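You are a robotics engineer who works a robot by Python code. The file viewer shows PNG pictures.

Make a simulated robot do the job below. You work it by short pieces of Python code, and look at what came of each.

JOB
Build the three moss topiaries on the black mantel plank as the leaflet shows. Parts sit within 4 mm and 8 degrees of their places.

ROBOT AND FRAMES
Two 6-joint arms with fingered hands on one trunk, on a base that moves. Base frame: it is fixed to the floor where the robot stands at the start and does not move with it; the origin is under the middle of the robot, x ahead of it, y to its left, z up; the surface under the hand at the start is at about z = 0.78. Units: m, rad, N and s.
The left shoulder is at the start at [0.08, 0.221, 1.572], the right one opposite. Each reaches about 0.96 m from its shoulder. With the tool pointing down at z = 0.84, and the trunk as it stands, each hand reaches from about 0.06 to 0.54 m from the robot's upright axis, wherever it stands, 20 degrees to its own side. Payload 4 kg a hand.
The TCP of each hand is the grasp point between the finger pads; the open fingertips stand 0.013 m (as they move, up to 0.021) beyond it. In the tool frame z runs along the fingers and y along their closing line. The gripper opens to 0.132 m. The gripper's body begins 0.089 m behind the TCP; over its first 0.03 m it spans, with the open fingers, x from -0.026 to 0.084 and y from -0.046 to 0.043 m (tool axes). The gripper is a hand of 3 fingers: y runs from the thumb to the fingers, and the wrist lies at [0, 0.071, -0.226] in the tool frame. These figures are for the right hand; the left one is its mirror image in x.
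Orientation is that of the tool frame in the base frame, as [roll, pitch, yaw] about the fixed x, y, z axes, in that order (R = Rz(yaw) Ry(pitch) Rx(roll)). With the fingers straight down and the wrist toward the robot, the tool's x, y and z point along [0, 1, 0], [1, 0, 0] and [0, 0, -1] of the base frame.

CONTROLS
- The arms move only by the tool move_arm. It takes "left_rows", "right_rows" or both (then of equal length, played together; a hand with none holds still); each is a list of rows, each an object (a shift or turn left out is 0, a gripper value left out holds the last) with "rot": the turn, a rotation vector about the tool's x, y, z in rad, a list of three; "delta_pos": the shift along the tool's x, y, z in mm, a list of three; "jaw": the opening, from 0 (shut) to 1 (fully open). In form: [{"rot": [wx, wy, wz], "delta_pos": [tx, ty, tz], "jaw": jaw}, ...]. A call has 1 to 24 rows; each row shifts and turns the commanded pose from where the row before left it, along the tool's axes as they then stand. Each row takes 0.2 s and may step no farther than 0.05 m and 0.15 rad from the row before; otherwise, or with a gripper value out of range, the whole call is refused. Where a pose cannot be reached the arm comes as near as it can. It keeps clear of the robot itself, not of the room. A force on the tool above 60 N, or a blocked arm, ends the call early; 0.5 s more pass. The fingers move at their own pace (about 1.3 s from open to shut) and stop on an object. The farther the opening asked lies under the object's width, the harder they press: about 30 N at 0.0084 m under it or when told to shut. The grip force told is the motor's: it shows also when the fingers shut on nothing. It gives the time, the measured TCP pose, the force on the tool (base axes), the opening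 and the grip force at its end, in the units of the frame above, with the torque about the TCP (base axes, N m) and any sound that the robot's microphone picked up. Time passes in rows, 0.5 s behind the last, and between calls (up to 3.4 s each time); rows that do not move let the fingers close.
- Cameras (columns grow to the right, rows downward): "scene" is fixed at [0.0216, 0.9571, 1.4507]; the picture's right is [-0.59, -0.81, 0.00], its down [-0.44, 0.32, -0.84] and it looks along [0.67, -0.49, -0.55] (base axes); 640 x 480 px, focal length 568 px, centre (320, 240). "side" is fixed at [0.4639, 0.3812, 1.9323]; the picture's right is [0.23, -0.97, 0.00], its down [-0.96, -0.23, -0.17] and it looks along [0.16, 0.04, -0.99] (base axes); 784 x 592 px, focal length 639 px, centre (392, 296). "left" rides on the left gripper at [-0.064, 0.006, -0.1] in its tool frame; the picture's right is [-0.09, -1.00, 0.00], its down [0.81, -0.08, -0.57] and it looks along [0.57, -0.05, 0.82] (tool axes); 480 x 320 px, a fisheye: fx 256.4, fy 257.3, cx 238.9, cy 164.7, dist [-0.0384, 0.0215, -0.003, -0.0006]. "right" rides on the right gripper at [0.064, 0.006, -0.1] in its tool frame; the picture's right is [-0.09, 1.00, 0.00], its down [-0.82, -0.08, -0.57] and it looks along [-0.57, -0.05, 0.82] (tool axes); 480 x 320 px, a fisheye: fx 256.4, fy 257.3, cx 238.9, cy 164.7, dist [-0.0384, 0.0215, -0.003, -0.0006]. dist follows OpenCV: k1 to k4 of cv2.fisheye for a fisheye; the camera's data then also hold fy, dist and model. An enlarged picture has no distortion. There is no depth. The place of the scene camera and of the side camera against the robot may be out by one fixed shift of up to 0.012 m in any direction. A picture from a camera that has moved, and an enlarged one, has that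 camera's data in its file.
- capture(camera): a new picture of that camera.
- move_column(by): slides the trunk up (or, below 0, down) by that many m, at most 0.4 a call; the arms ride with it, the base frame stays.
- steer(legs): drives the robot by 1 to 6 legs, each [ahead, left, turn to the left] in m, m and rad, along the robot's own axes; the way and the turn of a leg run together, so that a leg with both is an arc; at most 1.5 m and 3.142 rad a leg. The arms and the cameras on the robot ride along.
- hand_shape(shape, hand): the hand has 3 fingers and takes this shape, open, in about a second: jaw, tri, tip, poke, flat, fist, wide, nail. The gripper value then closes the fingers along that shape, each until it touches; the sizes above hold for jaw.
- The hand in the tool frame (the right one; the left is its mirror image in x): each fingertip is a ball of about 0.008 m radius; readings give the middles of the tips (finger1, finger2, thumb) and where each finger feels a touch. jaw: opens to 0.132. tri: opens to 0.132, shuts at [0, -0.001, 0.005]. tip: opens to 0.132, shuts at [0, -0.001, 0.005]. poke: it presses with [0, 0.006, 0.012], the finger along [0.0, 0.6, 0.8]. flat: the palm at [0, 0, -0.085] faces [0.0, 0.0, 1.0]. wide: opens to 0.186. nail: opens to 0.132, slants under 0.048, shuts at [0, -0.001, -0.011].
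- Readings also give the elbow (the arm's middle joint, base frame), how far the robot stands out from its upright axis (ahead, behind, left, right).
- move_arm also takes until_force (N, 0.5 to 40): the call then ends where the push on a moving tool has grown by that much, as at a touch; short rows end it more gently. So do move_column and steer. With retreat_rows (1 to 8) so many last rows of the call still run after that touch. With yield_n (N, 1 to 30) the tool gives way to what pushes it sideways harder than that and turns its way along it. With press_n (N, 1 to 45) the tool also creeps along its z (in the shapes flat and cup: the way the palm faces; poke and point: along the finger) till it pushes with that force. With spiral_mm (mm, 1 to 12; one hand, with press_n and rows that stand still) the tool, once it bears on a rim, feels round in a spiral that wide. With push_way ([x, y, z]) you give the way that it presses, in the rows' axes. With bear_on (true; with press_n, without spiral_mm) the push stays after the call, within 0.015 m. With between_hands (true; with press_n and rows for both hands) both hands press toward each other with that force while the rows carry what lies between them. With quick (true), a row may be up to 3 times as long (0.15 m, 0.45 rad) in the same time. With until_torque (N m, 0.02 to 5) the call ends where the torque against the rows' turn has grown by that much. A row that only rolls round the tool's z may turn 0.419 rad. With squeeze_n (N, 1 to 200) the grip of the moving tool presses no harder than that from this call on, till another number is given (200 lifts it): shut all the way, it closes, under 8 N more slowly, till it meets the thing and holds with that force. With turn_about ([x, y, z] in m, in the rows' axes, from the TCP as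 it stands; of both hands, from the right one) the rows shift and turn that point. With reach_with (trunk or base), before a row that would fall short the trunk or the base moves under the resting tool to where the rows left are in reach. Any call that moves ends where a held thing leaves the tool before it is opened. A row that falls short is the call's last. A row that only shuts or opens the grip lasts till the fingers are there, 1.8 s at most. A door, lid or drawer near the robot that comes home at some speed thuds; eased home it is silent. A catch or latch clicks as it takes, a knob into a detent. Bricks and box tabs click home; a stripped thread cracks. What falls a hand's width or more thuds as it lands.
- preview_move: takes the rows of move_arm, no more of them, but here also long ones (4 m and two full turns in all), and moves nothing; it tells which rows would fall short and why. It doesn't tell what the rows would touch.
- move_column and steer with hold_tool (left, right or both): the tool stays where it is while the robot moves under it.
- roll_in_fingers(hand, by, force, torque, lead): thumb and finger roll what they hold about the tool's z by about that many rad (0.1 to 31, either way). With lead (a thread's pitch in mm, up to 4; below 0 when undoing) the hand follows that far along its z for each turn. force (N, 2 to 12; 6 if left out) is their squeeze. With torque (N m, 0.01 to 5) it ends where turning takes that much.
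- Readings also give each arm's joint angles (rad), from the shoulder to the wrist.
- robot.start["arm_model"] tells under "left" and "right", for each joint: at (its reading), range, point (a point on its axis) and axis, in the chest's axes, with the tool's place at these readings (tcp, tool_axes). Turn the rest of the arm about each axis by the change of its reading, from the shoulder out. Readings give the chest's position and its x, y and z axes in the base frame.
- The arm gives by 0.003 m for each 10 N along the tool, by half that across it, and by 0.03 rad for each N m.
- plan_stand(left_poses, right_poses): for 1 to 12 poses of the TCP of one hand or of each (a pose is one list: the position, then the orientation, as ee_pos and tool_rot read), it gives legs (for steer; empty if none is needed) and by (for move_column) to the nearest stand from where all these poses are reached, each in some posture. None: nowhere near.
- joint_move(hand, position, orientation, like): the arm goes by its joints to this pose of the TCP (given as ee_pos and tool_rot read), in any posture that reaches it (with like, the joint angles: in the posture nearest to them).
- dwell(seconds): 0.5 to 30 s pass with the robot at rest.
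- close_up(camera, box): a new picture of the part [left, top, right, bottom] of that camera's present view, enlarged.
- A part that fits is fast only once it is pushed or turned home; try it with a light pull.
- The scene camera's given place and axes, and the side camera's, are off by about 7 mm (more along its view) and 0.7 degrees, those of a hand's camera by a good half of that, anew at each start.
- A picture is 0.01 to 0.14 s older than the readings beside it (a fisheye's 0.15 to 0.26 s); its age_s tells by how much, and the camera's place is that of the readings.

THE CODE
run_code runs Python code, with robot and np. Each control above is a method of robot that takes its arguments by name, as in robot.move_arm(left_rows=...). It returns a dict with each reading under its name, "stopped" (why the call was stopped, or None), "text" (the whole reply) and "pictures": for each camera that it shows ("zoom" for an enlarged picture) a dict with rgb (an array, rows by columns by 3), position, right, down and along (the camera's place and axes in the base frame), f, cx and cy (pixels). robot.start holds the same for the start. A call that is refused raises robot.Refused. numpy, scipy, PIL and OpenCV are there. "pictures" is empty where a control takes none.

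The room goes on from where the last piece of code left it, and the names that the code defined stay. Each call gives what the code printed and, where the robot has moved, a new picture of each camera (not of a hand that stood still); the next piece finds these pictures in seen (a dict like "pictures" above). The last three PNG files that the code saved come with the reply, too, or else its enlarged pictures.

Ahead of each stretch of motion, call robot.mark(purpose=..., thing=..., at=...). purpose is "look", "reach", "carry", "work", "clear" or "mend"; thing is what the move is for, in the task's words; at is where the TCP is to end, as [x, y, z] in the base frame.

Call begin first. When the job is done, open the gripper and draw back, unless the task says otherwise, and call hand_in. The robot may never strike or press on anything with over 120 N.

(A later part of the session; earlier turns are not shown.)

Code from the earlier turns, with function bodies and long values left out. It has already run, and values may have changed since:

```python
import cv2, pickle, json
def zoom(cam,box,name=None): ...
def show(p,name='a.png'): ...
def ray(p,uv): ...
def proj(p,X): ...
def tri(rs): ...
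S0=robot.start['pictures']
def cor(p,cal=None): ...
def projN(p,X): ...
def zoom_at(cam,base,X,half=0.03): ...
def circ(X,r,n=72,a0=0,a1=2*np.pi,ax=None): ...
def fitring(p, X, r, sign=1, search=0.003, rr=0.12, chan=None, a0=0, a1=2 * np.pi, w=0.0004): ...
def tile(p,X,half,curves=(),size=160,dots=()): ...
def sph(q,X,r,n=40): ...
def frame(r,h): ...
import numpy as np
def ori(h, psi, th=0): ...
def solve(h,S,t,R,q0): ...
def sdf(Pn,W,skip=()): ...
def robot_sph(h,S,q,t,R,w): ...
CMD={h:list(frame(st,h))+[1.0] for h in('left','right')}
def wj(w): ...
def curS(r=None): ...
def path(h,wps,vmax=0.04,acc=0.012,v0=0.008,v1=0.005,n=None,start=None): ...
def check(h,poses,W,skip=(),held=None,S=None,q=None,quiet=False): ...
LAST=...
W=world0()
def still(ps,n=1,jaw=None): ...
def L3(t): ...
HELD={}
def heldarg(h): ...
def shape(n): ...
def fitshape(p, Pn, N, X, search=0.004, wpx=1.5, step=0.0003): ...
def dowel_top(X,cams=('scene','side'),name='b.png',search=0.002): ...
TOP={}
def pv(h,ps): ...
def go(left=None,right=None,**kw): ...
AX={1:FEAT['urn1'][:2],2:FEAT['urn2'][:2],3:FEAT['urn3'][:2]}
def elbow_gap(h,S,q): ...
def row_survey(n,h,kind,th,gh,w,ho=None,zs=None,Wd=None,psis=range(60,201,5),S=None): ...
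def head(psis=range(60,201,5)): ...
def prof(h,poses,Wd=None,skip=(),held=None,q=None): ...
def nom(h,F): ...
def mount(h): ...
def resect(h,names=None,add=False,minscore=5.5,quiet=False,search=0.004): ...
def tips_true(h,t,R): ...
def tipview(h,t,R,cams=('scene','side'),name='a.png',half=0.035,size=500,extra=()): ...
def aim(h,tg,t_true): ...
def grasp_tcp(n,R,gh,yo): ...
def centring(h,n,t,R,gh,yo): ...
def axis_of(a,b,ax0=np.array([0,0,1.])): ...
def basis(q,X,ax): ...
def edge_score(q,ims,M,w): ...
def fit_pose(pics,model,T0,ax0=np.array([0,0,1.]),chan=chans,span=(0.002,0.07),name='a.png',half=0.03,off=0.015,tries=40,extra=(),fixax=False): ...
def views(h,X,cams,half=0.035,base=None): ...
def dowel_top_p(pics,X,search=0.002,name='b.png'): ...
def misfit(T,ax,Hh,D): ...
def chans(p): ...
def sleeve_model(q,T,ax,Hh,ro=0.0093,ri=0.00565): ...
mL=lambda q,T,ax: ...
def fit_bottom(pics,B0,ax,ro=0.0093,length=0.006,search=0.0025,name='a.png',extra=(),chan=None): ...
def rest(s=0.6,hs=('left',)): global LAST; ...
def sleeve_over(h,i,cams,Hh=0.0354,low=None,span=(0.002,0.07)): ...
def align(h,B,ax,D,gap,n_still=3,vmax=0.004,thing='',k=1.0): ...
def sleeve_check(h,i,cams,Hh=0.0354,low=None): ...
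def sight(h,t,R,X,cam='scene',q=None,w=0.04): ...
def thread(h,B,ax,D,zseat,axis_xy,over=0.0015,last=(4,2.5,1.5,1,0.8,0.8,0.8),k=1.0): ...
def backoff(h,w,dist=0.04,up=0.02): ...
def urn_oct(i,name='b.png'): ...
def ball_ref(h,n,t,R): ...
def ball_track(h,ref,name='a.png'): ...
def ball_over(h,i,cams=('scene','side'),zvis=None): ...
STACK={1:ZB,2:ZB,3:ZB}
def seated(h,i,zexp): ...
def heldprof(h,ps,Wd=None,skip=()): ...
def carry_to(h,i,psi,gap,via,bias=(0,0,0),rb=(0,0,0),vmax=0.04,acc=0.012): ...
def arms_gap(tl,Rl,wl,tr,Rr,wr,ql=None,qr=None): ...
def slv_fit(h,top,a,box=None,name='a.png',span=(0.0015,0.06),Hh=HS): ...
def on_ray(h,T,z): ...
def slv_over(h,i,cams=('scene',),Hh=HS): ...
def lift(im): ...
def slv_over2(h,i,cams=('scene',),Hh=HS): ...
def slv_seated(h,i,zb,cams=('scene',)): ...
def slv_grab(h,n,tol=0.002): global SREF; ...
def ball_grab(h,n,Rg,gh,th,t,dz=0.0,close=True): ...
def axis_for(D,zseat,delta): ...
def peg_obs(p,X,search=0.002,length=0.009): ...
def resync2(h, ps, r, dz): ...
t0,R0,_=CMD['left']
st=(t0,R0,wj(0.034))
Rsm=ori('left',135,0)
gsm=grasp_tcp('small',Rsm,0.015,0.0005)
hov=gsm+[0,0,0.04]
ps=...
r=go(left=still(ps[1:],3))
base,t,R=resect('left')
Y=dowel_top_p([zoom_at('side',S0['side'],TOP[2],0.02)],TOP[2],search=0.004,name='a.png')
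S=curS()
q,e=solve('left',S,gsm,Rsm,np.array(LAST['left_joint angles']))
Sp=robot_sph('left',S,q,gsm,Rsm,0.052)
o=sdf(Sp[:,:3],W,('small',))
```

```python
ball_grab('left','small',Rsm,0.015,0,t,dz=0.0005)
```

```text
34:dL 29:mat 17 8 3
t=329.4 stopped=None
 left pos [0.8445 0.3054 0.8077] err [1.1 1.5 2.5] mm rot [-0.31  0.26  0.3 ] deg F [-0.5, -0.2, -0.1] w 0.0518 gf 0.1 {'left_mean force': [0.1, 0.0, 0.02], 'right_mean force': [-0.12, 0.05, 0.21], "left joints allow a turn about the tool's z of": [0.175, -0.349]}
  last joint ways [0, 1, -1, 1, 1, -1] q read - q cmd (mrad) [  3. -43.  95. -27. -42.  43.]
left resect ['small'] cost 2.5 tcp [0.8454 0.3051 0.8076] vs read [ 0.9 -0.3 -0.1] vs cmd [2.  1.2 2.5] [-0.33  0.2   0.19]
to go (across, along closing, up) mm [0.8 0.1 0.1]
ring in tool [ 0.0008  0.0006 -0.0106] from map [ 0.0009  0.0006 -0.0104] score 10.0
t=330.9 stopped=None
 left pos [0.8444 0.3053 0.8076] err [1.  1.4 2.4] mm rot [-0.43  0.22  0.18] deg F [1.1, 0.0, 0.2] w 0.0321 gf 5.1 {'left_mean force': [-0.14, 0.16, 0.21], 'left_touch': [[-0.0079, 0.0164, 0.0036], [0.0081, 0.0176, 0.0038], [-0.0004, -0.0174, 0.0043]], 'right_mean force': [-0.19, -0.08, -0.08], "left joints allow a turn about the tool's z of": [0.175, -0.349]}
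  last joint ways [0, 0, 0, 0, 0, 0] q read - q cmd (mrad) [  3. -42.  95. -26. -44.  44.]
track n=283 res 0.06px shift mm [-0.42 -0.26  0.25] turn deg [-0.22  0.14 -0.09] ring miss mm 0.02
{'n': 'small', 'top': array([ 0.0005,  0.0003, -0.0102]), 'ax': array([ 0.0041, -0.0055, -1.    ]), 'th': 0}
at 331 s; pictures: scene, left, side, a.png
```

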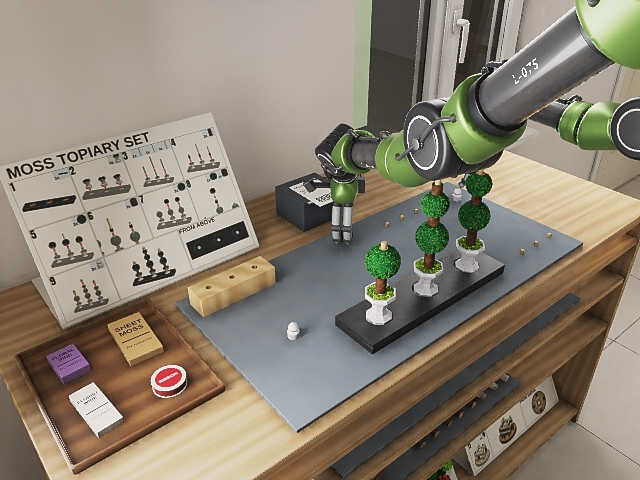

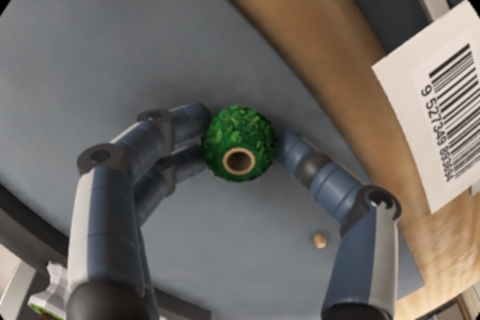

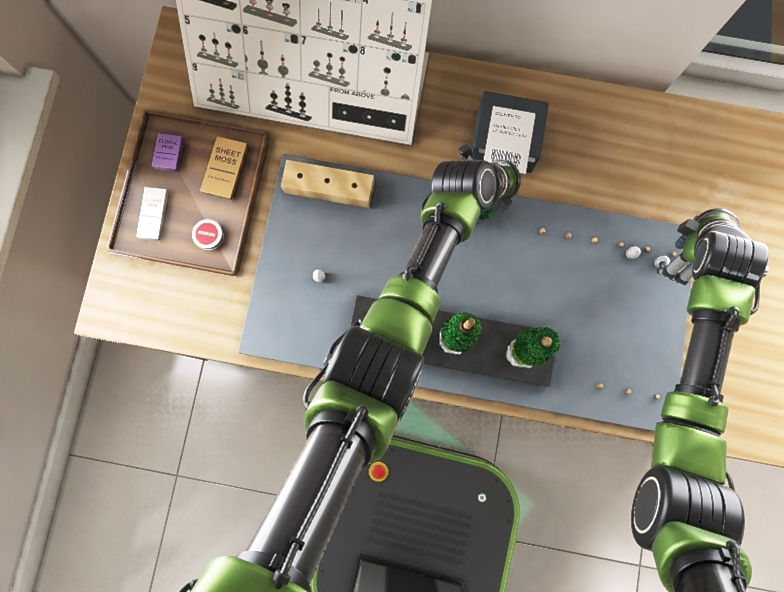

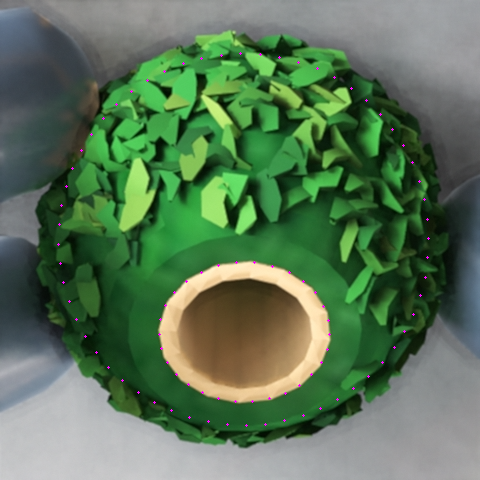

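```python
t0,R0,_=CMD['left']
ps,t1,R1=carry_to('left',2,128,0.008,[(t0+[-0.01,0.004,0.13],R0,0.07),(np.r_[0.735,0.33,1.10],ori('left',131,0),0.07),(lambda t:t+[0,0,0.022],'end',0.02)],bias=(-2.2,-1.0,-2.5),rb=(0.3,0.0,0))
print(len(ps)); c1=prof('left',ps,held=heldarg('left')); c2=heldprof('left',ps); q=check('left',ps,W,held=heldarg('left'),skip=('small',))
if c1.min()>0.007 and c2.min()>0.002:
    robot.mark(purpose='carry',thing='small moss ball',at=L3(t1)); r=go(left=still(ps,4))
    X2,ax,B,D=ball_over('left',2,cams=('scene',))
    p=zoom_at('scene',S0['scene'],X2-[0,0,0.02],0.03); q=cor(p)
    show(np.hstack([tile(p,X2,0.012,[circ(X2,0.00715,60),circ(X2,0.00565,60)],450),tile(p,X2-[0,0,0.022],0.028,[sph(q,X2-[0,0,0.015],0.018,200),circ(D,0.0038,40)],450)]),'b.png')
```

```text
15
15:mat 32:dL 37 47 58 71 86 101 102 79 51 32 33 26 20
held 5:mat 28 64 94:printer 123 158 145:medA 132 118:dL 90 59 30 20 9 1
left n=15 ikerr 0.0000 margin 0.12(J6@12) dq 0.18 clear 12mm dL@14 held 1mm dL@14 q [-0.29  0.17  0.    2.29  0.39 -1.84  2.76]
at 331 s; pictures: none, as the robot has not moved
```

```python
ps,t1,R1=carry_to('left',2,128,0.009,[(t0+[-0.01,0.004,0.13],R0,0.07),(np.r_[0.735,0.33,1.10],ori('left',131,0),0.07),(lambda t:t+[0,0,0.022],'end',0.02)],bias=(-2.2,-1.0,-2.0),rb=(0.3,0.0,0))
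c2=heldprof('left',ps)
robot.mark(purpose='carry',thing='small moss ball',at=L3(t1)); r=go(left=still(ps,4))
X2,ax,B,D=ball_over('left',2,cams=('scene',))
p=zoom_at('scene',S0['scene'],X2-[0,0,0.02],0.03); q=cor(p)
show(np.hstack([tile(p,X2,0.012,[circ(X2,0.00715,60),circ(X2,0.00565,60)],450),tile(p,X2-[0,0,0.022],0.028,[sph(q,X2-[0,0,0.015],0.018,200),circ(D,0.0038,40)],450)]),'b.png')
```

```text
held 5:mat 28 64 94:printer 123 158 145:medA 132 118:dL 90 59 31 21 10 2
t=335.3 stopped=None
 left pos [0.5953 0.308  1.1012] err [0.6 2.3 4.6] mm rot [-0.25 -0.26  0.42] deg F [0.4, 0.3, 0.5] w 0.0318 gf 5.0 {'left_mean force': [0.13, -0.21, -0.01], 'left_touch': [[-0.0079, 0.0163, 0.0043], [0.0071, 0.0171, 0.0032], [-0.0005, -0.0178, 0.0043]], 'right_mean force': [0.06, 0.24, -0.03], "left joints allow a turn about the tool's z of": [0.524, -0.175]}
  last joint ways [-1, -1, -1, -1, 1, -1] q read - q cmd (mrad) [-2. -4. 19. -2. -6.  7.]
track n=277 res 0.18px shift mm [-0.68 -0.37 -0.46] turn deg [-0.34 -0.57 -0.06] ring miss mm 0.03
left resect [] cost 0.0 tcp [0.595  0.3085 1.1009] vs read [-0.3  0.5 -0.3] vs cmd [0.3 2.8 4.3] [-0.15 -0.2   0.23]
shaft offset in hand picture mm -0.07 -0.12 score 14.7
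  scene ring vs hand estimate [-2.31  1.43] score 2.3
top [0.5946 0.3083 1.1118] vs hand [0. 0. 0.]
bottom minus dowel top mm [-1.43  1.98 11.97] tilt [-0.68 -0.68]
at 335 s; pictures: scene, left, side, a.png, b.png
```

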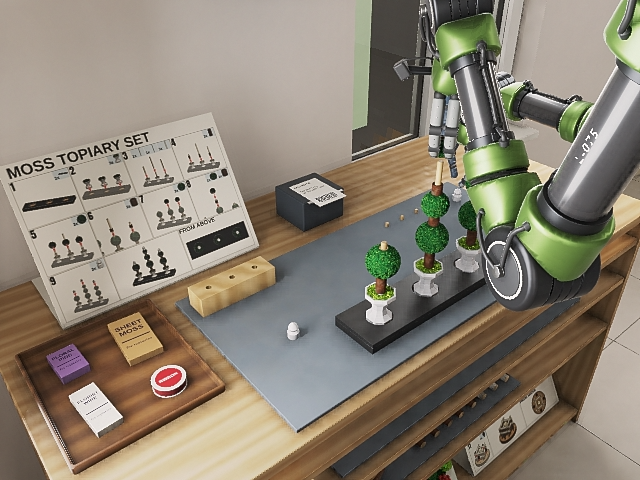

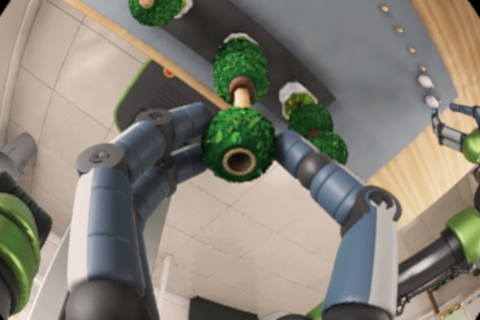

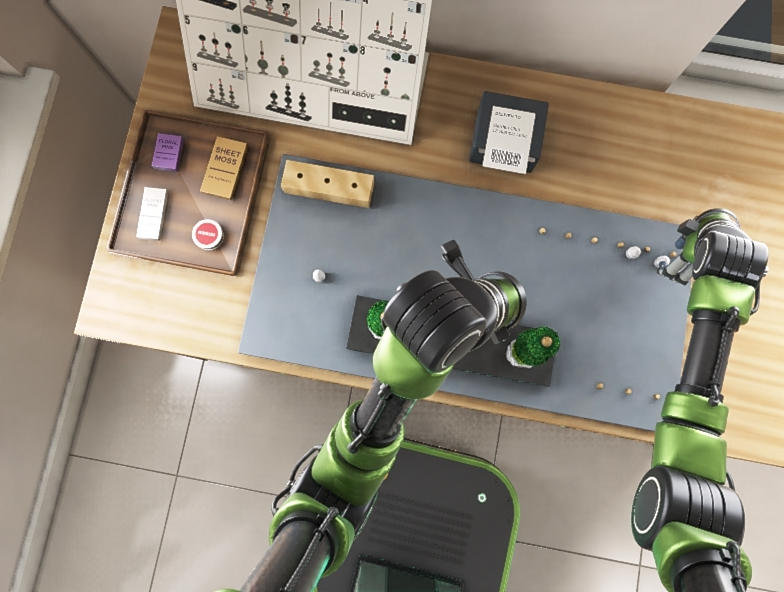

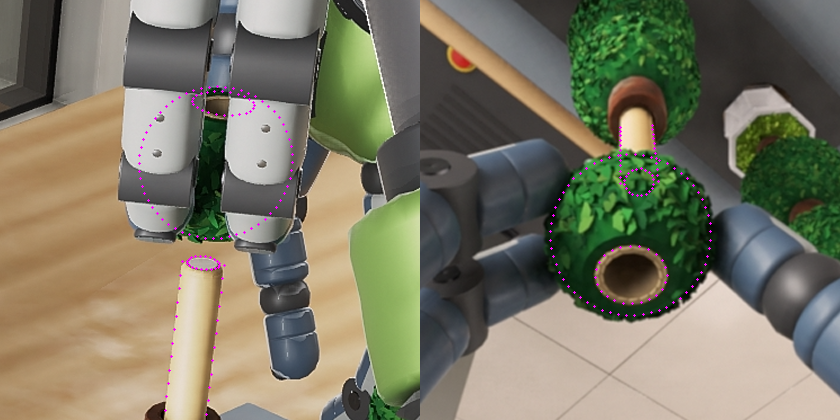

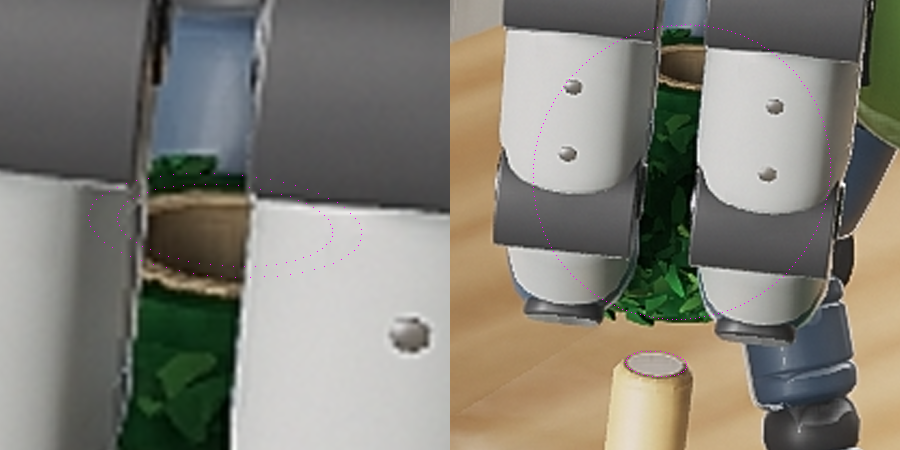

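```python
dc=np.array([-0.00082,-0.00072,-0.0012])
r=align('left',B+dc,ax,D,0.0033,thing='small moss ball',k=0)
X2,ax,B,D=ball_over('left',2,cams=('scene',)); X3=X2+dc; print('corrected',np.round((B+dc-D)*1000,2))
p=zoom_at('scene',S0['scene'],X2-[0,0,0.02],0.03); q=cor(p)
def tile2(p,X,half,curves,size=450):
    t_=tile(p,X,half,[],size); q=cor(p); sc_=size/(2*half/((X-q['position'])@q['along'])*q['f'])
    for C in curves:
        for u in (projN(q,C)-proj(q,X))*sc_+size/2-.5: cv2.circle(t_,(int(round(u[0])),int(round(u[1]))),1,(255,0,255),-1)
    return t_
show(np.hstack([tile2(p,X3,0.012,[circ(X3,0.00715,40),circ(X3,0.00565,40)]),tile2(p,X3-[0,0,0.022],0.028,[sph(q,X3-[0,0,0.015],0.018,80),circ(D,0.0038,20)])]),'b.png')
```

```text
t=336.6 stopped=None
 left pos [0.598  0.3066 1.092 ] err [1.  2.2 2.8] mm rot [-0.11 -0.15  0.36] deg F [-0.4, -0.3, -0.3] w 0.0318 gf 5.0 {'left_mean force': [0.24, 0.19, -0.08], 'left_touch': [[-0.0083, 0.0167, 0.0048], [0.0077, 0.0166, 0.0037], [-0.0004, -0.0182, 0.0039]], 'right_mean force': [0.22, -0.13, -0.09], "left joints allow a turn about the tool's z of": [0.524, -0.175]}
  last joint ways [0, -1, -1, 0, 1, -1] q read - q cmd (mrad) [  3.  -3.  22.  -1. -10.   6.]
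track n=277 res 0.17px shift mm [-0.68 -0.36 -0.46] turn deg [-0.34 -0.56 -0.06] ring miss mm 0.03
left resect [] cost 0.0 tcp [0.5978 0.3071 1.0923] vs read [-0.2  0.5  0.3] vs cmd [0.8 2.7 3.1] [-0.12 -0.25  0.29]
  scene ring vs hand estimate [0.03 0.33] score 2.0
top [0.5973 0.3071 1.1032] vs hand [0. 0. 0.]
bottom minus dowel top mm [1.32 0.72 3.37] tilt [-0.71 -0.71]
corrected [0.5  0.   2.17]
at 337 s; pictures: scene, left, side, a.png, b.png
```

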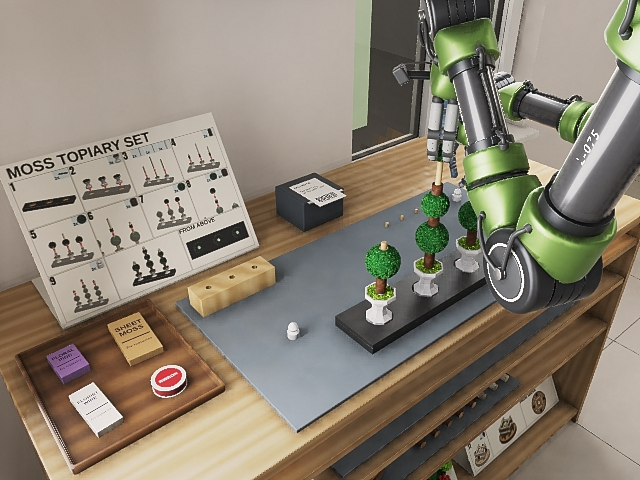

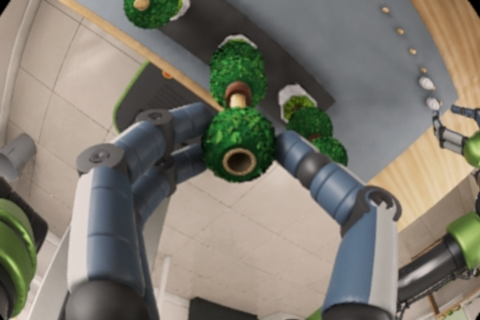

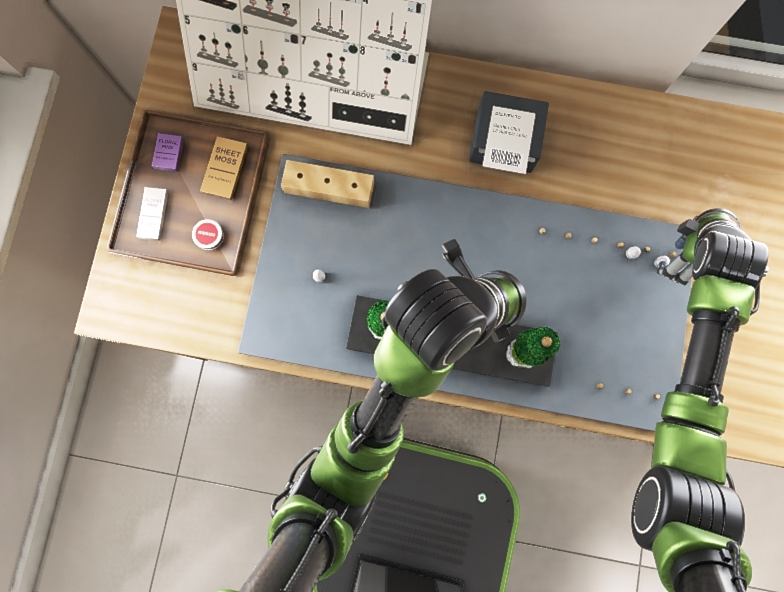

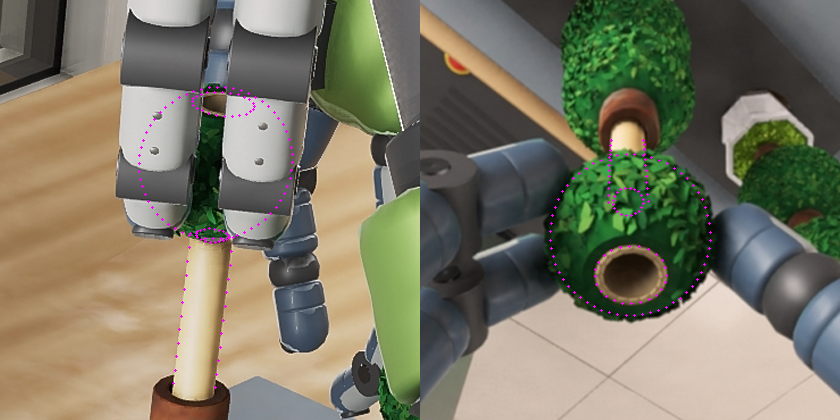

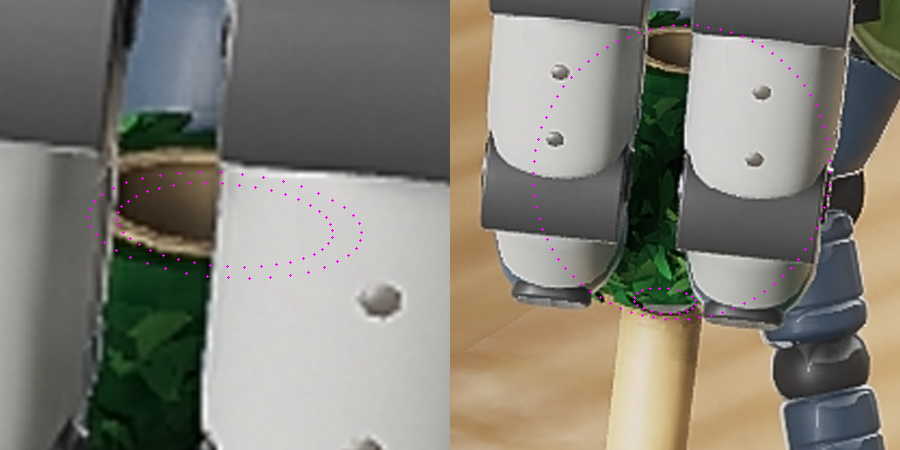

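```python
Bc=D+[0.0007,0.0002,0.0033]
ps=thread('left',Bc,ax,D,1.030,axis_for(D,1.030,(-0.3,0.9)),over=0.0015,k=0,last=(3.2,2.2,1.5,1,1,0.8))
print(len(ps),np.round(np.diff([CMD['left'][0][2]]+[p[0][2] for p in ps])*1000,1))
robot.mark(purpose='carry',thing='small moss ball',at=L3(ps[-1][0])); r=go(left=ps,until_force=2); resync2('left',ps,r,0.003)
X=seated('left',2,1.060)
```

```text
17 [-1.8 -1.3 -1.3 -1.5 -2.  -3.  -5.  -4.8 -4.8 -4.8 -4.8 -3.2 -2.2 -1.5 -1.  -1.  -0.8]
t=340.5 stopped=None
 left pos [0.5965 0.3064 1.0468] err [0.6 1.2 2.2] mm rot [-0.17 -0.27  0.42] deg F [0.6, 0.0, 0.2] w 0.0314 gf 4.5 {'left_touch': [[-0.0079, 0.0174, 0.0031], [0.0078, 0.0172, 0.0043], [0.0003, -0.0185, 0.004]], "left joints allow a turn about the tool's z of": [0.698, -0.349]}
  last joint ways [0, -1, -1, -1, 1, -1] q read - q cmd (mrad) [-0. -4. 22. -2. -9.  7.]
track n=278 res 0.16px shift mm [-0.68 -0.36 -0.46] turn deg [-0.37 -0.46 -0.05] ring miss mm 0.03
ball top [0.5961 0.3066 1.0579] minus expected mm [-0.3 -0.4 -2.1]
at 341 s; pictures: scene, left, side, a.png
```

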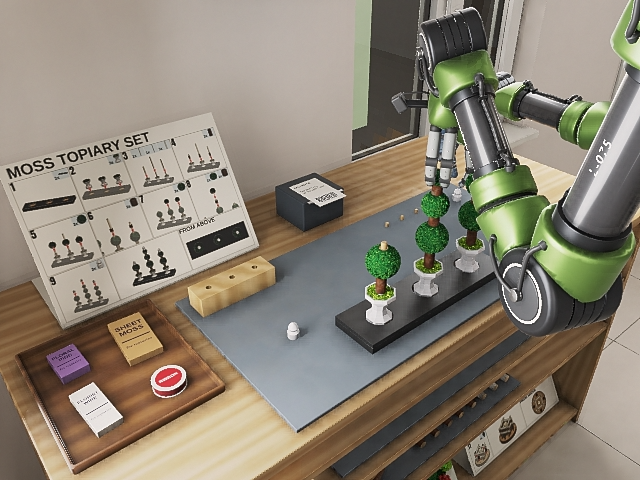

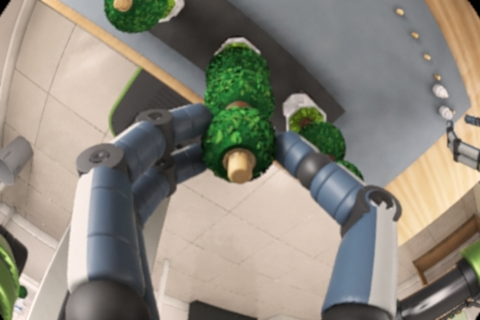

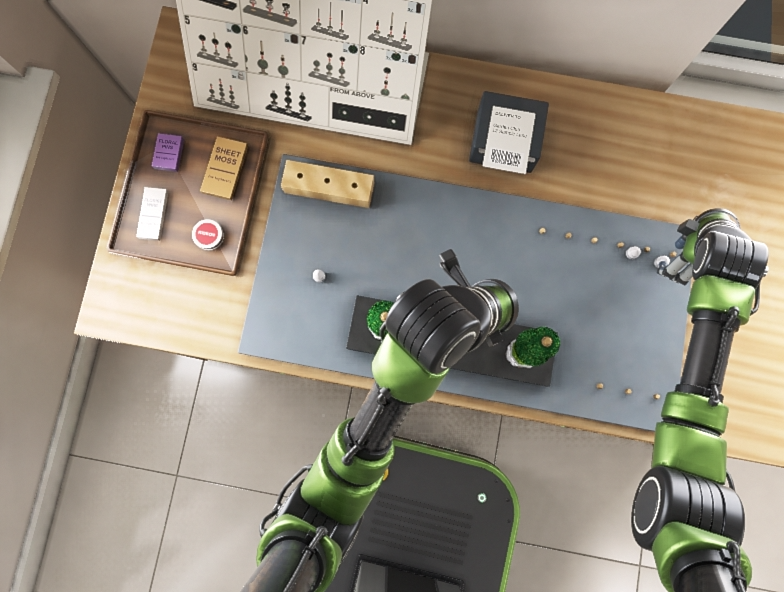

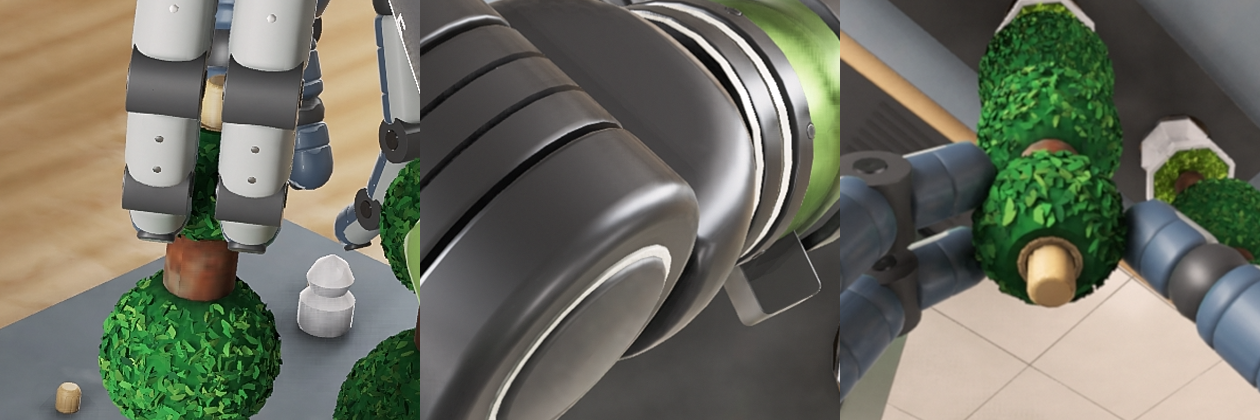

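```python
W['small']=np.r_[AX[2],1.03]; STACK[2]=1.06
RfA=ori('left',128,0); gfA=grasp_tcp('finA',RfA,0.018,0.001); hov=gfA+[0,0,0.04]
t0,R0,_=CMD['left']; st=(t0,R0,wj(0.052))
ps=[st]+path('left',[(t0+[0,0,0.068],R0,None,0.022),(np.r_[0.625,0.44,1.075],RfA,wj(0.04),0.07),(hov+[-0.003,-0.01,0.08],RfA,wj(0.032),0.06),(hov,RfA)],vmax=0.04,acc=0.012,start=st)
print(len(ps)); c1=prof('left',ps); q=check('left',ps,W)
if c1.min()>0.004 and pv('left',ps):
    robot.mark(purpose='clear',thing='small moss ball on the middle topiary',at=L3(ps[0][0])); r=go(left=ps[:1]); HELD.pop('left')
    robot.mark(purpose='reach',thing='finial',at=L3(hov)); r=go(left=still(ps[1:],3))
    for i in(2,3): TOP[i]=dowel_top(TOP[i],name=None,search=0.003)
    show(np.hstack([tile(p,np.r_[AX[2],1.02],0.065,[circ(np.r_[TOP[2][:2],z],0.00715,40) for z in(1.06,1.0118)],600) for p in views('left',np.r_[AX[2],1.02],('scene','side'),0.07)]),'a.png')
```

```text
16
7:small 8 19 32:dL 28 45:small 70 87:dS 78 71:bigA 71 80 79:finA 50 31 22
left n=16 ikerr 0.0000 margin 0.13(J6@5) dq 0.10 clear 8mm small@0  q [ 0.38  0.11  0.    1.57  0.67 -1.48  1.87]
t=341.7 stopped=None
 left pos [0.5964 0.3065 1.0468] err [0.5 1.3 2.2] mm rot [-0.17 -0.27  0.42] deg F [0.1, -0.6, 0.9] w 0.0520 gf 0.2 {'left_mean force': [-0.04, 0.14, 0.04], 'right_mean force': [-0.21, -0.05, 0.18], "left joints allow a turn about the tool's z of": [0.698, -0.349]}
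  last joint ways [0, 0, 0, 0, 0, 0] q read - q cmd (mrad) [-0. -4. 23. -2. -9.  7.]
t=345.4 stopped=None
 left pos [0.6549 0.5662 0.853 ] err [-0.9  1.1  2.3] mm rot [-0.26 -0.28  0.42] deg F [0.2, 0.7, 0.1] w 0.0337 gf 0.0 {'left_mean force': [0.04, 0.0, -0.15], 'right_mean force': [-0.06, 0.22, 0.28], "left joints allow a turn about the tool's z of": [0.873, -1.047]}
  last joint ways [1, 1, -1, 1, 1, -1] q read - q cmd (mrad) [  9. -14.  32.   7. -12.   6.]
dowel top [0.5964 0.3065 1.0698] miss [0.09 0.09]
dowel top [0.6025 0.1904 1.0218] miss [0.13 0.13]
at 345 s; pictures: scene, left, side, a.png
```

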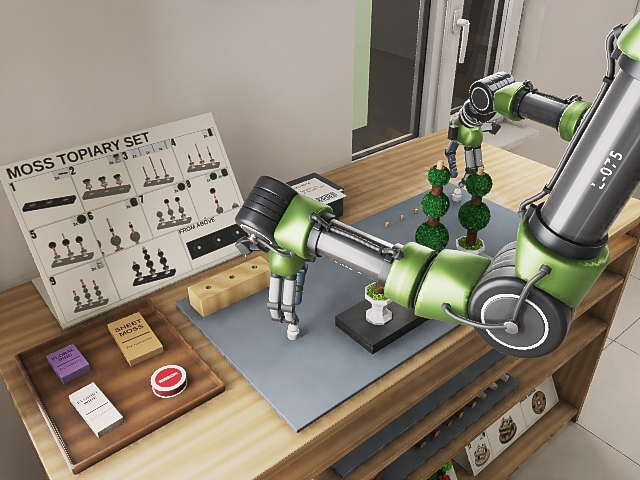

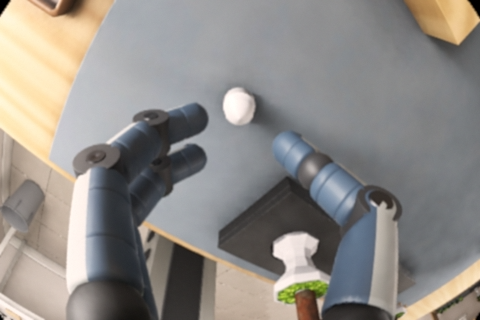

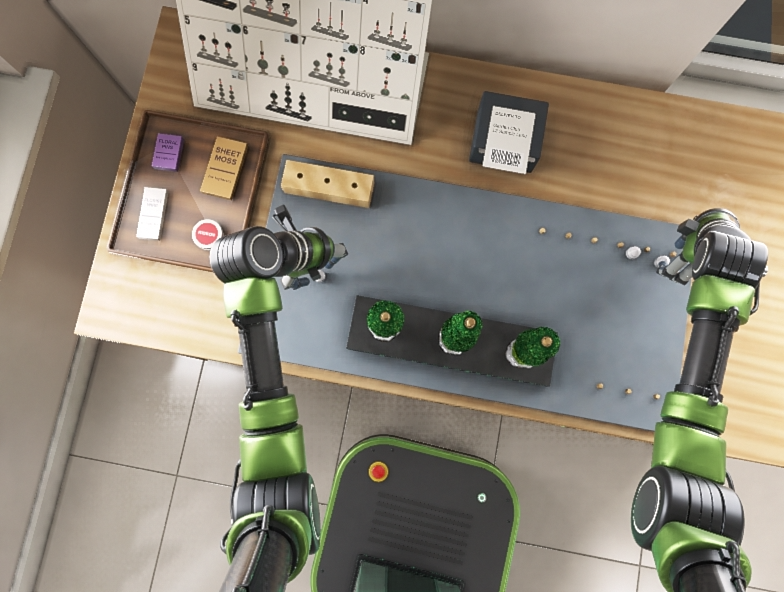

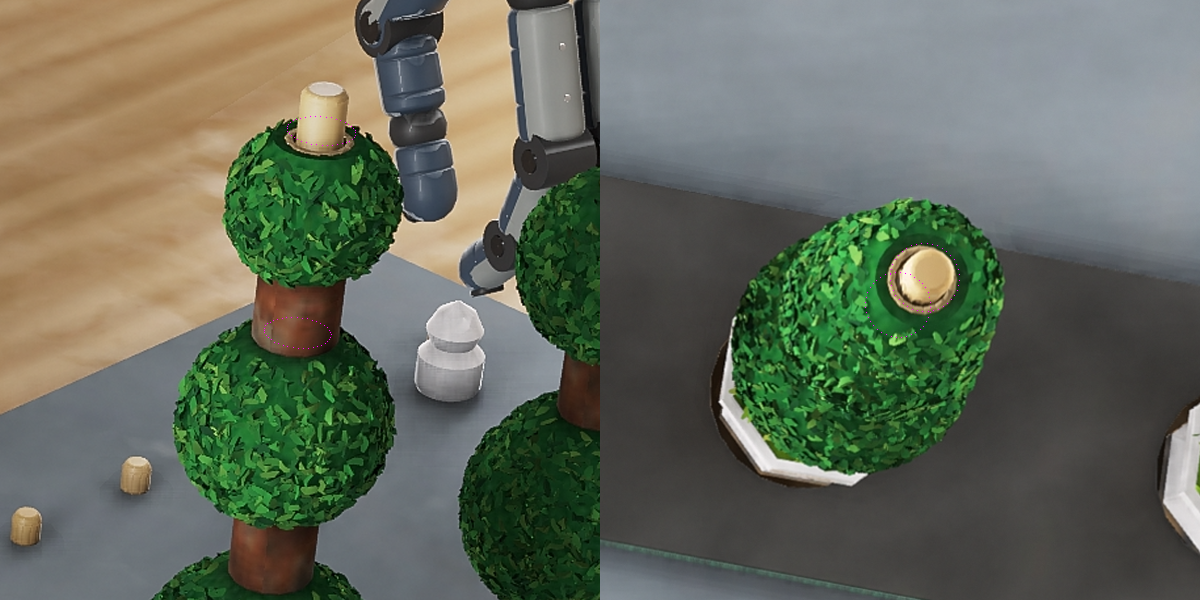

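```python
xy=TOP[2][:2]
for cm in('scene','side'):
    pc=zoom_at(cm,S0[cm],np.r_[xy,1.058],0.02); Xf,rf,sc_,uv=fitring(pc,np.r_[xy,1.058],0.00715,1,search=0.002,rr=0.02,chan=[0.6,0,0.4]); print(cm,Xf,rf,sc_); 
    if cm=='scene': r1=ray(cor(pc),uv)
    else: print(tri([r1,ray(cor(pc),uv)]))
p=zoom_at('scene',S0['scene'],np.r_[xy,1.035],0.04); q=cor(p)
t1_=tile2(p,np.r_[xy,1.037],0.036,[circ(np.r_[xy,1.0118],0.0093,40),circ(np.r_[xy,1.030],0.0093,40),circ(np.r_[xy,1.060],0.00715,40),sph(q,np.r_[xy,1.045],0.018,80)],700)
p=zoom_at('scene',S0['scene'],np.r_[xy,0.975],0.04); q=cor(p)
t2_=tile2(p,np.r_[xy,0.98],0.036,[circ(np.r_[xy,0.9516],0.0093,40),circ(np.r_[xy,0.9698],0.0093,40),sph(q,np.r_[xy,0.9908],0.024,80)],700)
show(np.hstack([t1_,t2_]),'a.png')
z1=zoom('scene',[95,170,225,268]); show(z1,'b.png')
z2=zoom('side',[240,20,440,150]); show(z2,'c.png')
```

```text
scene [0.5962 0.307  1.058 ] 0.007292943415726067 5.417295206768424
side [0.5961 0.3068 1.058 ] 0.007204557136326379 9.02239198257763
(array([0.5962, 0.3069, 1.0579]), [np.float64(0.00013450353215738604), np.float64(0.00013450353215742588)])
at 345 s; pictures: a.png, b.png, c.png
```

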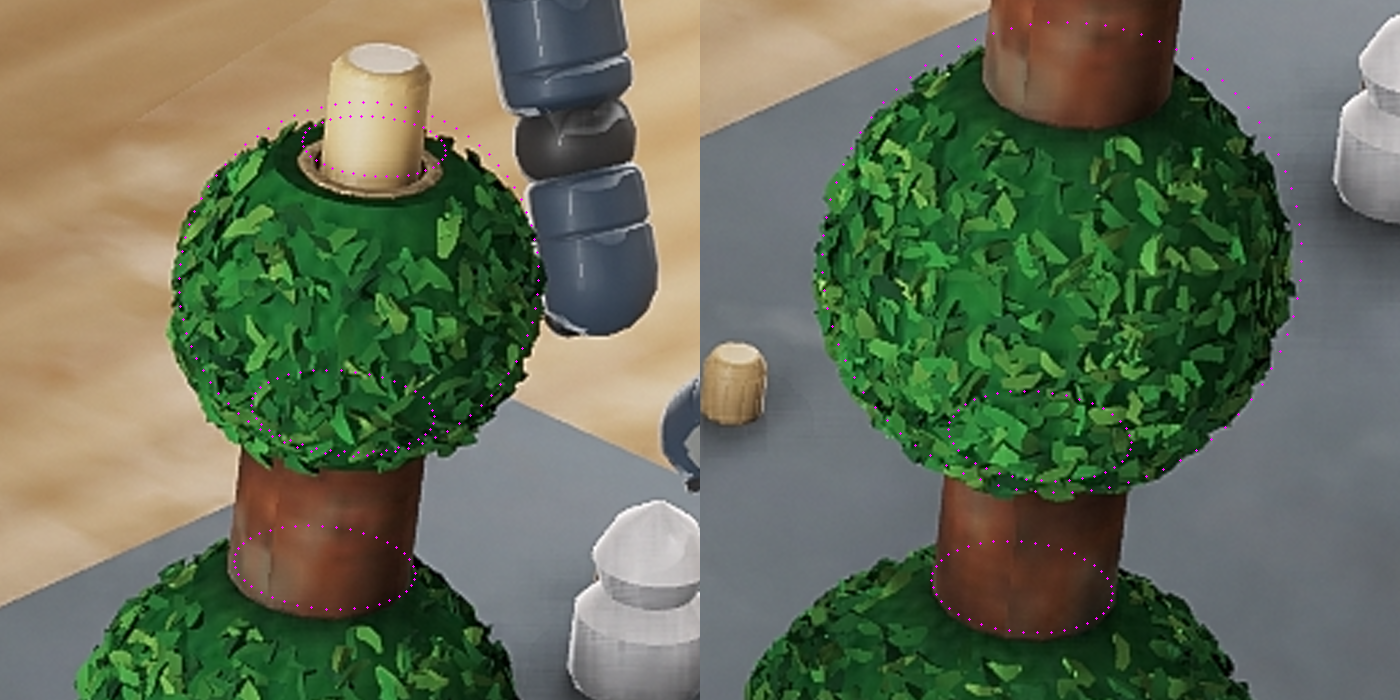

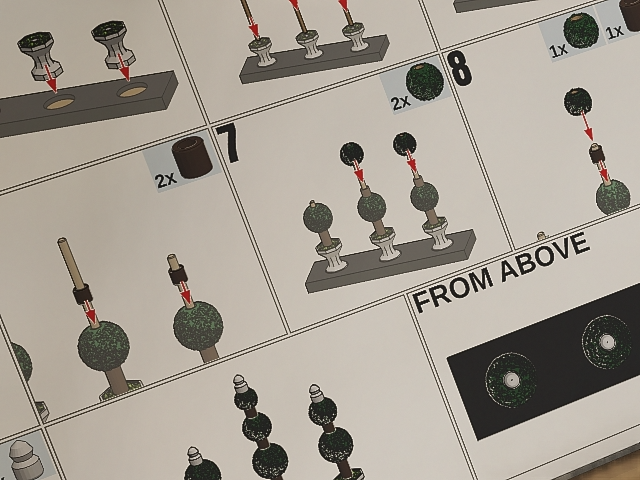

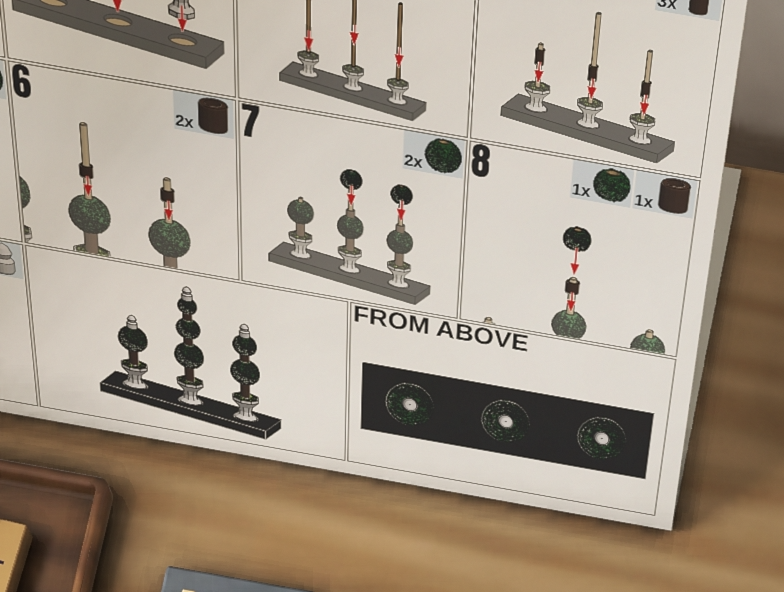

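```python
STACK[2]=1.058
FP=np.array([(0,0.0104),(0.0125,0.0104),(0.0162,0.0062),(0.0215,0.009),(0.0272,0.0052),(0.031,0.0001)])
def fin_outline(q,Bc,ax=np.array([0,0,1.]),n=90,zmax=1):
    zs=np.unique(np.r_[FP[:,0],np.linspace(0,0.031,32)]); rs=np.interp(zs,FP[:,0],FP[:,1])
    C=[circ(Bc+ax*z,r_,72,ax=ax) for z,r_ in zip(zs,rs)]; U=[projN(q,c) for c in C]; allU=np.vstack(U); allC=np.vstack(C); Z=np.repeat(zs,72)
    lo=allU.min(0); s=300/(allU.max(0)-lo).max(); m=np.zeros((330,330),np.uint8)
    for a,b in zip(U[:-1],U[1:]): cv2.fillConvexPoly(m,cv2.convexHull(np.round(((np.vstack([a,b])-lo)*s+15)*16).astype(np.int32)),255,shift=4)
    ct=max(cv2.findContours(m,cv2.RETR_EXTERNAL,cv2.CHAIN_APPROX_NONE)[0],key=len)[:,0].astype(float); k=np.linspace(0,len(ct),n,endpoint=False).astype(int)
    tg=ct[(k+5)%len(ct)]-ct[(k-5)%len(ct)]; nr=np.c_[tg[:,1],-tg[:,0]]; nr/=np.linalg.norm(nr,axis=1)[:,None]; pts=ct[k]
    if np.mean(np.sum(nr*(pts-pts.mean(0)),1))<0: nr=-nr
    uv=(pts-15)/s+lo; j=np.argmin(((uv[:,None]-allU[None])**2).sum(2),1); P=[]
    for u,i in zip(uv,j):
        o,dv=ray(q,u); P.append(o+dv*((allC[i]-o)@dv))
    N=nr[:,:1]*q['right']+nr[:,1:]*q['down']; ok=Z[j]<=zmax
    return np.array(P)[ok],N[ok]
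def fin_see(p,Bc,ax=np.array([0,0,1.]),search=0.003,zmax=1):
    q=cor(p); Pn,N=fin_outline(q,Bc,ax,zmax=zmax); X=Bc+ax*0.012; uv,s=fitshape(p,Pn,N,X,search,step=0.00025); o,dv=ray(q,uv); Y=o+dv*((X-o)@dv)
    return (o,dv),s,tile2(p,X+ax*0.003,0.024,[Pn+(Y-X)],400),Y-X
base,t,R=resect('left'); ts=[]; rs=[]
for p in views('left',W['finA']+[0,0,0.015],('scene','side','left'),0.025,base):
    ry,s,t_,dd=fin_see(p,W['finA']); ts.append(t_); rs.append(ry); print(p['cam'],round(s,1),np.round(dd*1000,2))
show(np.hstack(ts),'a.png')
```

```text
left resect [] cost 0.0 tcp [0.6543 0.5663 0.8538] vs read [-0.6  0.1  0.8] vs cmd [-1.5  1.2  3.1] [-0.35 -0.18  0.29]
scene 6.7 [ 0.25 -0.22  0.37]
side 4.8 [0.06 0.36 0.07]
left 9.1 [-1.15 -0.06  0.36]
at 345 s; pictures: a.png
```

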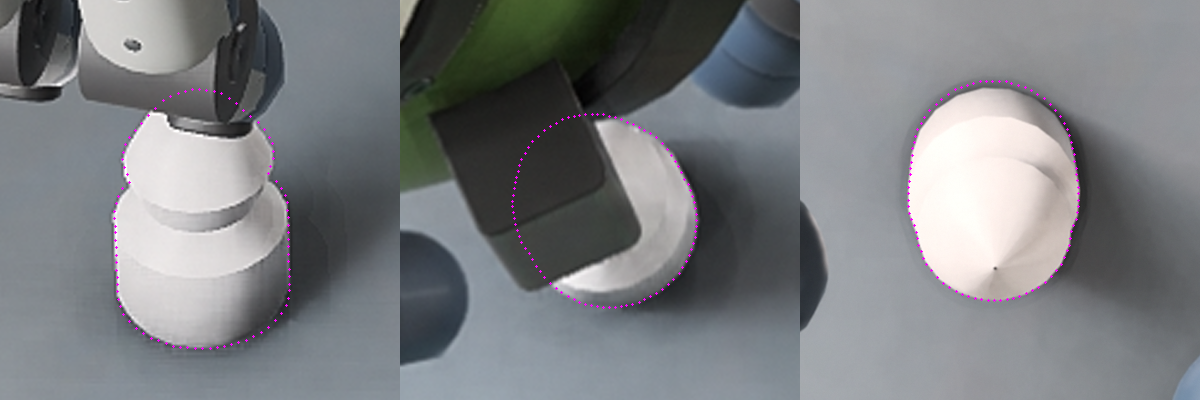

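```python
FP=np.array([(0,0.0102),(0.0118,0.0102),(0.0155,0.0062),(0.0208,0.0089),(0.0265,0.0052),(0.0303,0.0001)]); HF=0.0303
def fin_outline(q,Bc,ax=np.array([0,0,1.]),n=90,zmax=1,_f=fin_outline):
    zs=np.unique(np.r_[FP[:,0],np.linspace(0,HF,31)]); rs=np.interp(zs,FP[:,0],FP[:,1])
    C=[circ(Bc+ax*z,r_,72,ax=ax) for z,r_ in zip(zs,rs)]; U=[projN(q,c) for c in C]; allU=np.vstack(U); allC=np.vstack(C); Z=np.repeat(zs,72)
    lo=allU.min(0); s=300/(allU.max(0)-lo).max(); m=np.zeros((330,330),np.uint8)
    for a,b in zip(U[:-1],U[1:]): cv2.fillConvexPoly(m,cv2.convexHull(np.round(((np.vstack([a,b])-lo)*s+15)*16).astype(np.int32)),255,shift=4)
    ct=max(cv2.findContours(m,cv2.RETR_EXTERNAL,cv2.CHAIN_APPROX_NONE)[0],key=len)[:,0].astype(float); k=np.linspace(0,len(ct),n,endpoint=False).astype(int)
    tg=ct[(k+5)%len(ct)]-ct[(k-5)%len(ct)]; nr=np.c_[tg[:,1],-tg[:,0]]; nr/=np.linalg.norm(nr,axis=1)[:,None]; pts=ct[k]
    if np.mean(np.sum(nr*(pts-pts.mean(0)),1))<0: nr=-nr
    uv=(pts-15)/s+lo; j=np.argmin(((uv[:,None]-allU[None])**2).sum(2),1); P=[]
    for u,i in zip(uv,j):
        o,dv=ray(q,u); P.append(o+dv*((allC[i]-o)@dv))
    N=nr[:,:1]*q['right']+nr[:,1:]*q['down']; ok=Z[j]<=zmax
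    return np.array(P)[ok],N[ok]
FB={n:W[n]+[0,0,0.0007] for n in('finA','finB','finC')}
def fin_hand(h,n,name='a.png',cams=()):
    base,t,R=resect(h); t=0.5*(t+frame(LAST,h)[0]) if False else t
    ps_=views(h,FB[n]+[0,0,0.015],tuple(cams)+(h,),0.025,base); out=[fin_see(p,FB[n]) for p in ps_]
    dd=out[-1][3]; tt=t-dd; print('score',[round(o[1],1) for o in out],'shift',[np.round(o[3]*1000,2) for o in out],'tcp',tt,'vs read',np.round((tt-frame(LAST,h)[0])*1000,1))
    if name: show(np.hstack([o[2] for o in out]),name)
    return tt,R,base
tt,R,base=fin_hand('left','finA',name=None); d=centring('left','finA',tt,R,0.018,0.001)
tg=aim('left',gfA,tt)+[0,0,0.0003]
ps=path('left',[(tg,RfA)],vmax=0.012,acc=0.004,v0=0.005,v1=0.002)
robot.mark(purpose='reach',thing='finial',at=L3(gfA)); r=go(left=still(ps,3))
tt,R,base=fin_hand('left','finA',cams=('scene',)); d=centring('left','finA',tt,R,0.018,0.001)
```

```text
left resect [] cost 0.0 tcp [0.6543 0.5663 0.8538] vs read [-0.6  0.1  0.8] vs cmd [-1.5  1.2  3.1] [-0.35 -0.18  0.29]
score [np.float64(9.9)] shift [array([-1.32, -0.29,  0.48])] tcp [0.6556 0.5666 0.8534] vs read [0.7 0.4 0.4]
to go (across, along closing, up) mm [  0.8  -1.  -42.6]
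t=347.3 stopped=None
 left pos [0.6562 0.5648 0.8115] err [0.2 1.2 3.1] mm rot [-0.26 -0.28  0.42] deg F [-0.6, 0.7, 0.9] w 0.0337 gf 0.0 {'left_mean force': [-0.05, 0.29, 0.01], 'right_mean force': [-0.09, 0.07, 0.14], "left joints allow a turn about the tool's z of": [1.047, -1.047]}
  last joint ways [0, 1, -1, 1, 1, -1] q read - q cmd (mrad) [  9. -14.  29.   6. -10.   3.]
left resect [] cost 0.0 tcp [0.656 0.565 0.811] vs read [-0.2  0.2 -0.5] vs cmd [-0.   1.4  2.6] [-0.22 -0.13  0.31]
score [np.float64(4.2), np.float64(7.9)] shift [array([1.7 , 2.55, 0.09]), array([-1.14, -0.19,  0.56])] tcp [0.6571 0.5652 0.8104] vs read [ 0.9  0.4 -1.1]
to go (across, along closing, up) mm [1.1 0.8 0.3]
at 347 s; pictures: scene, left, side, a.png
```

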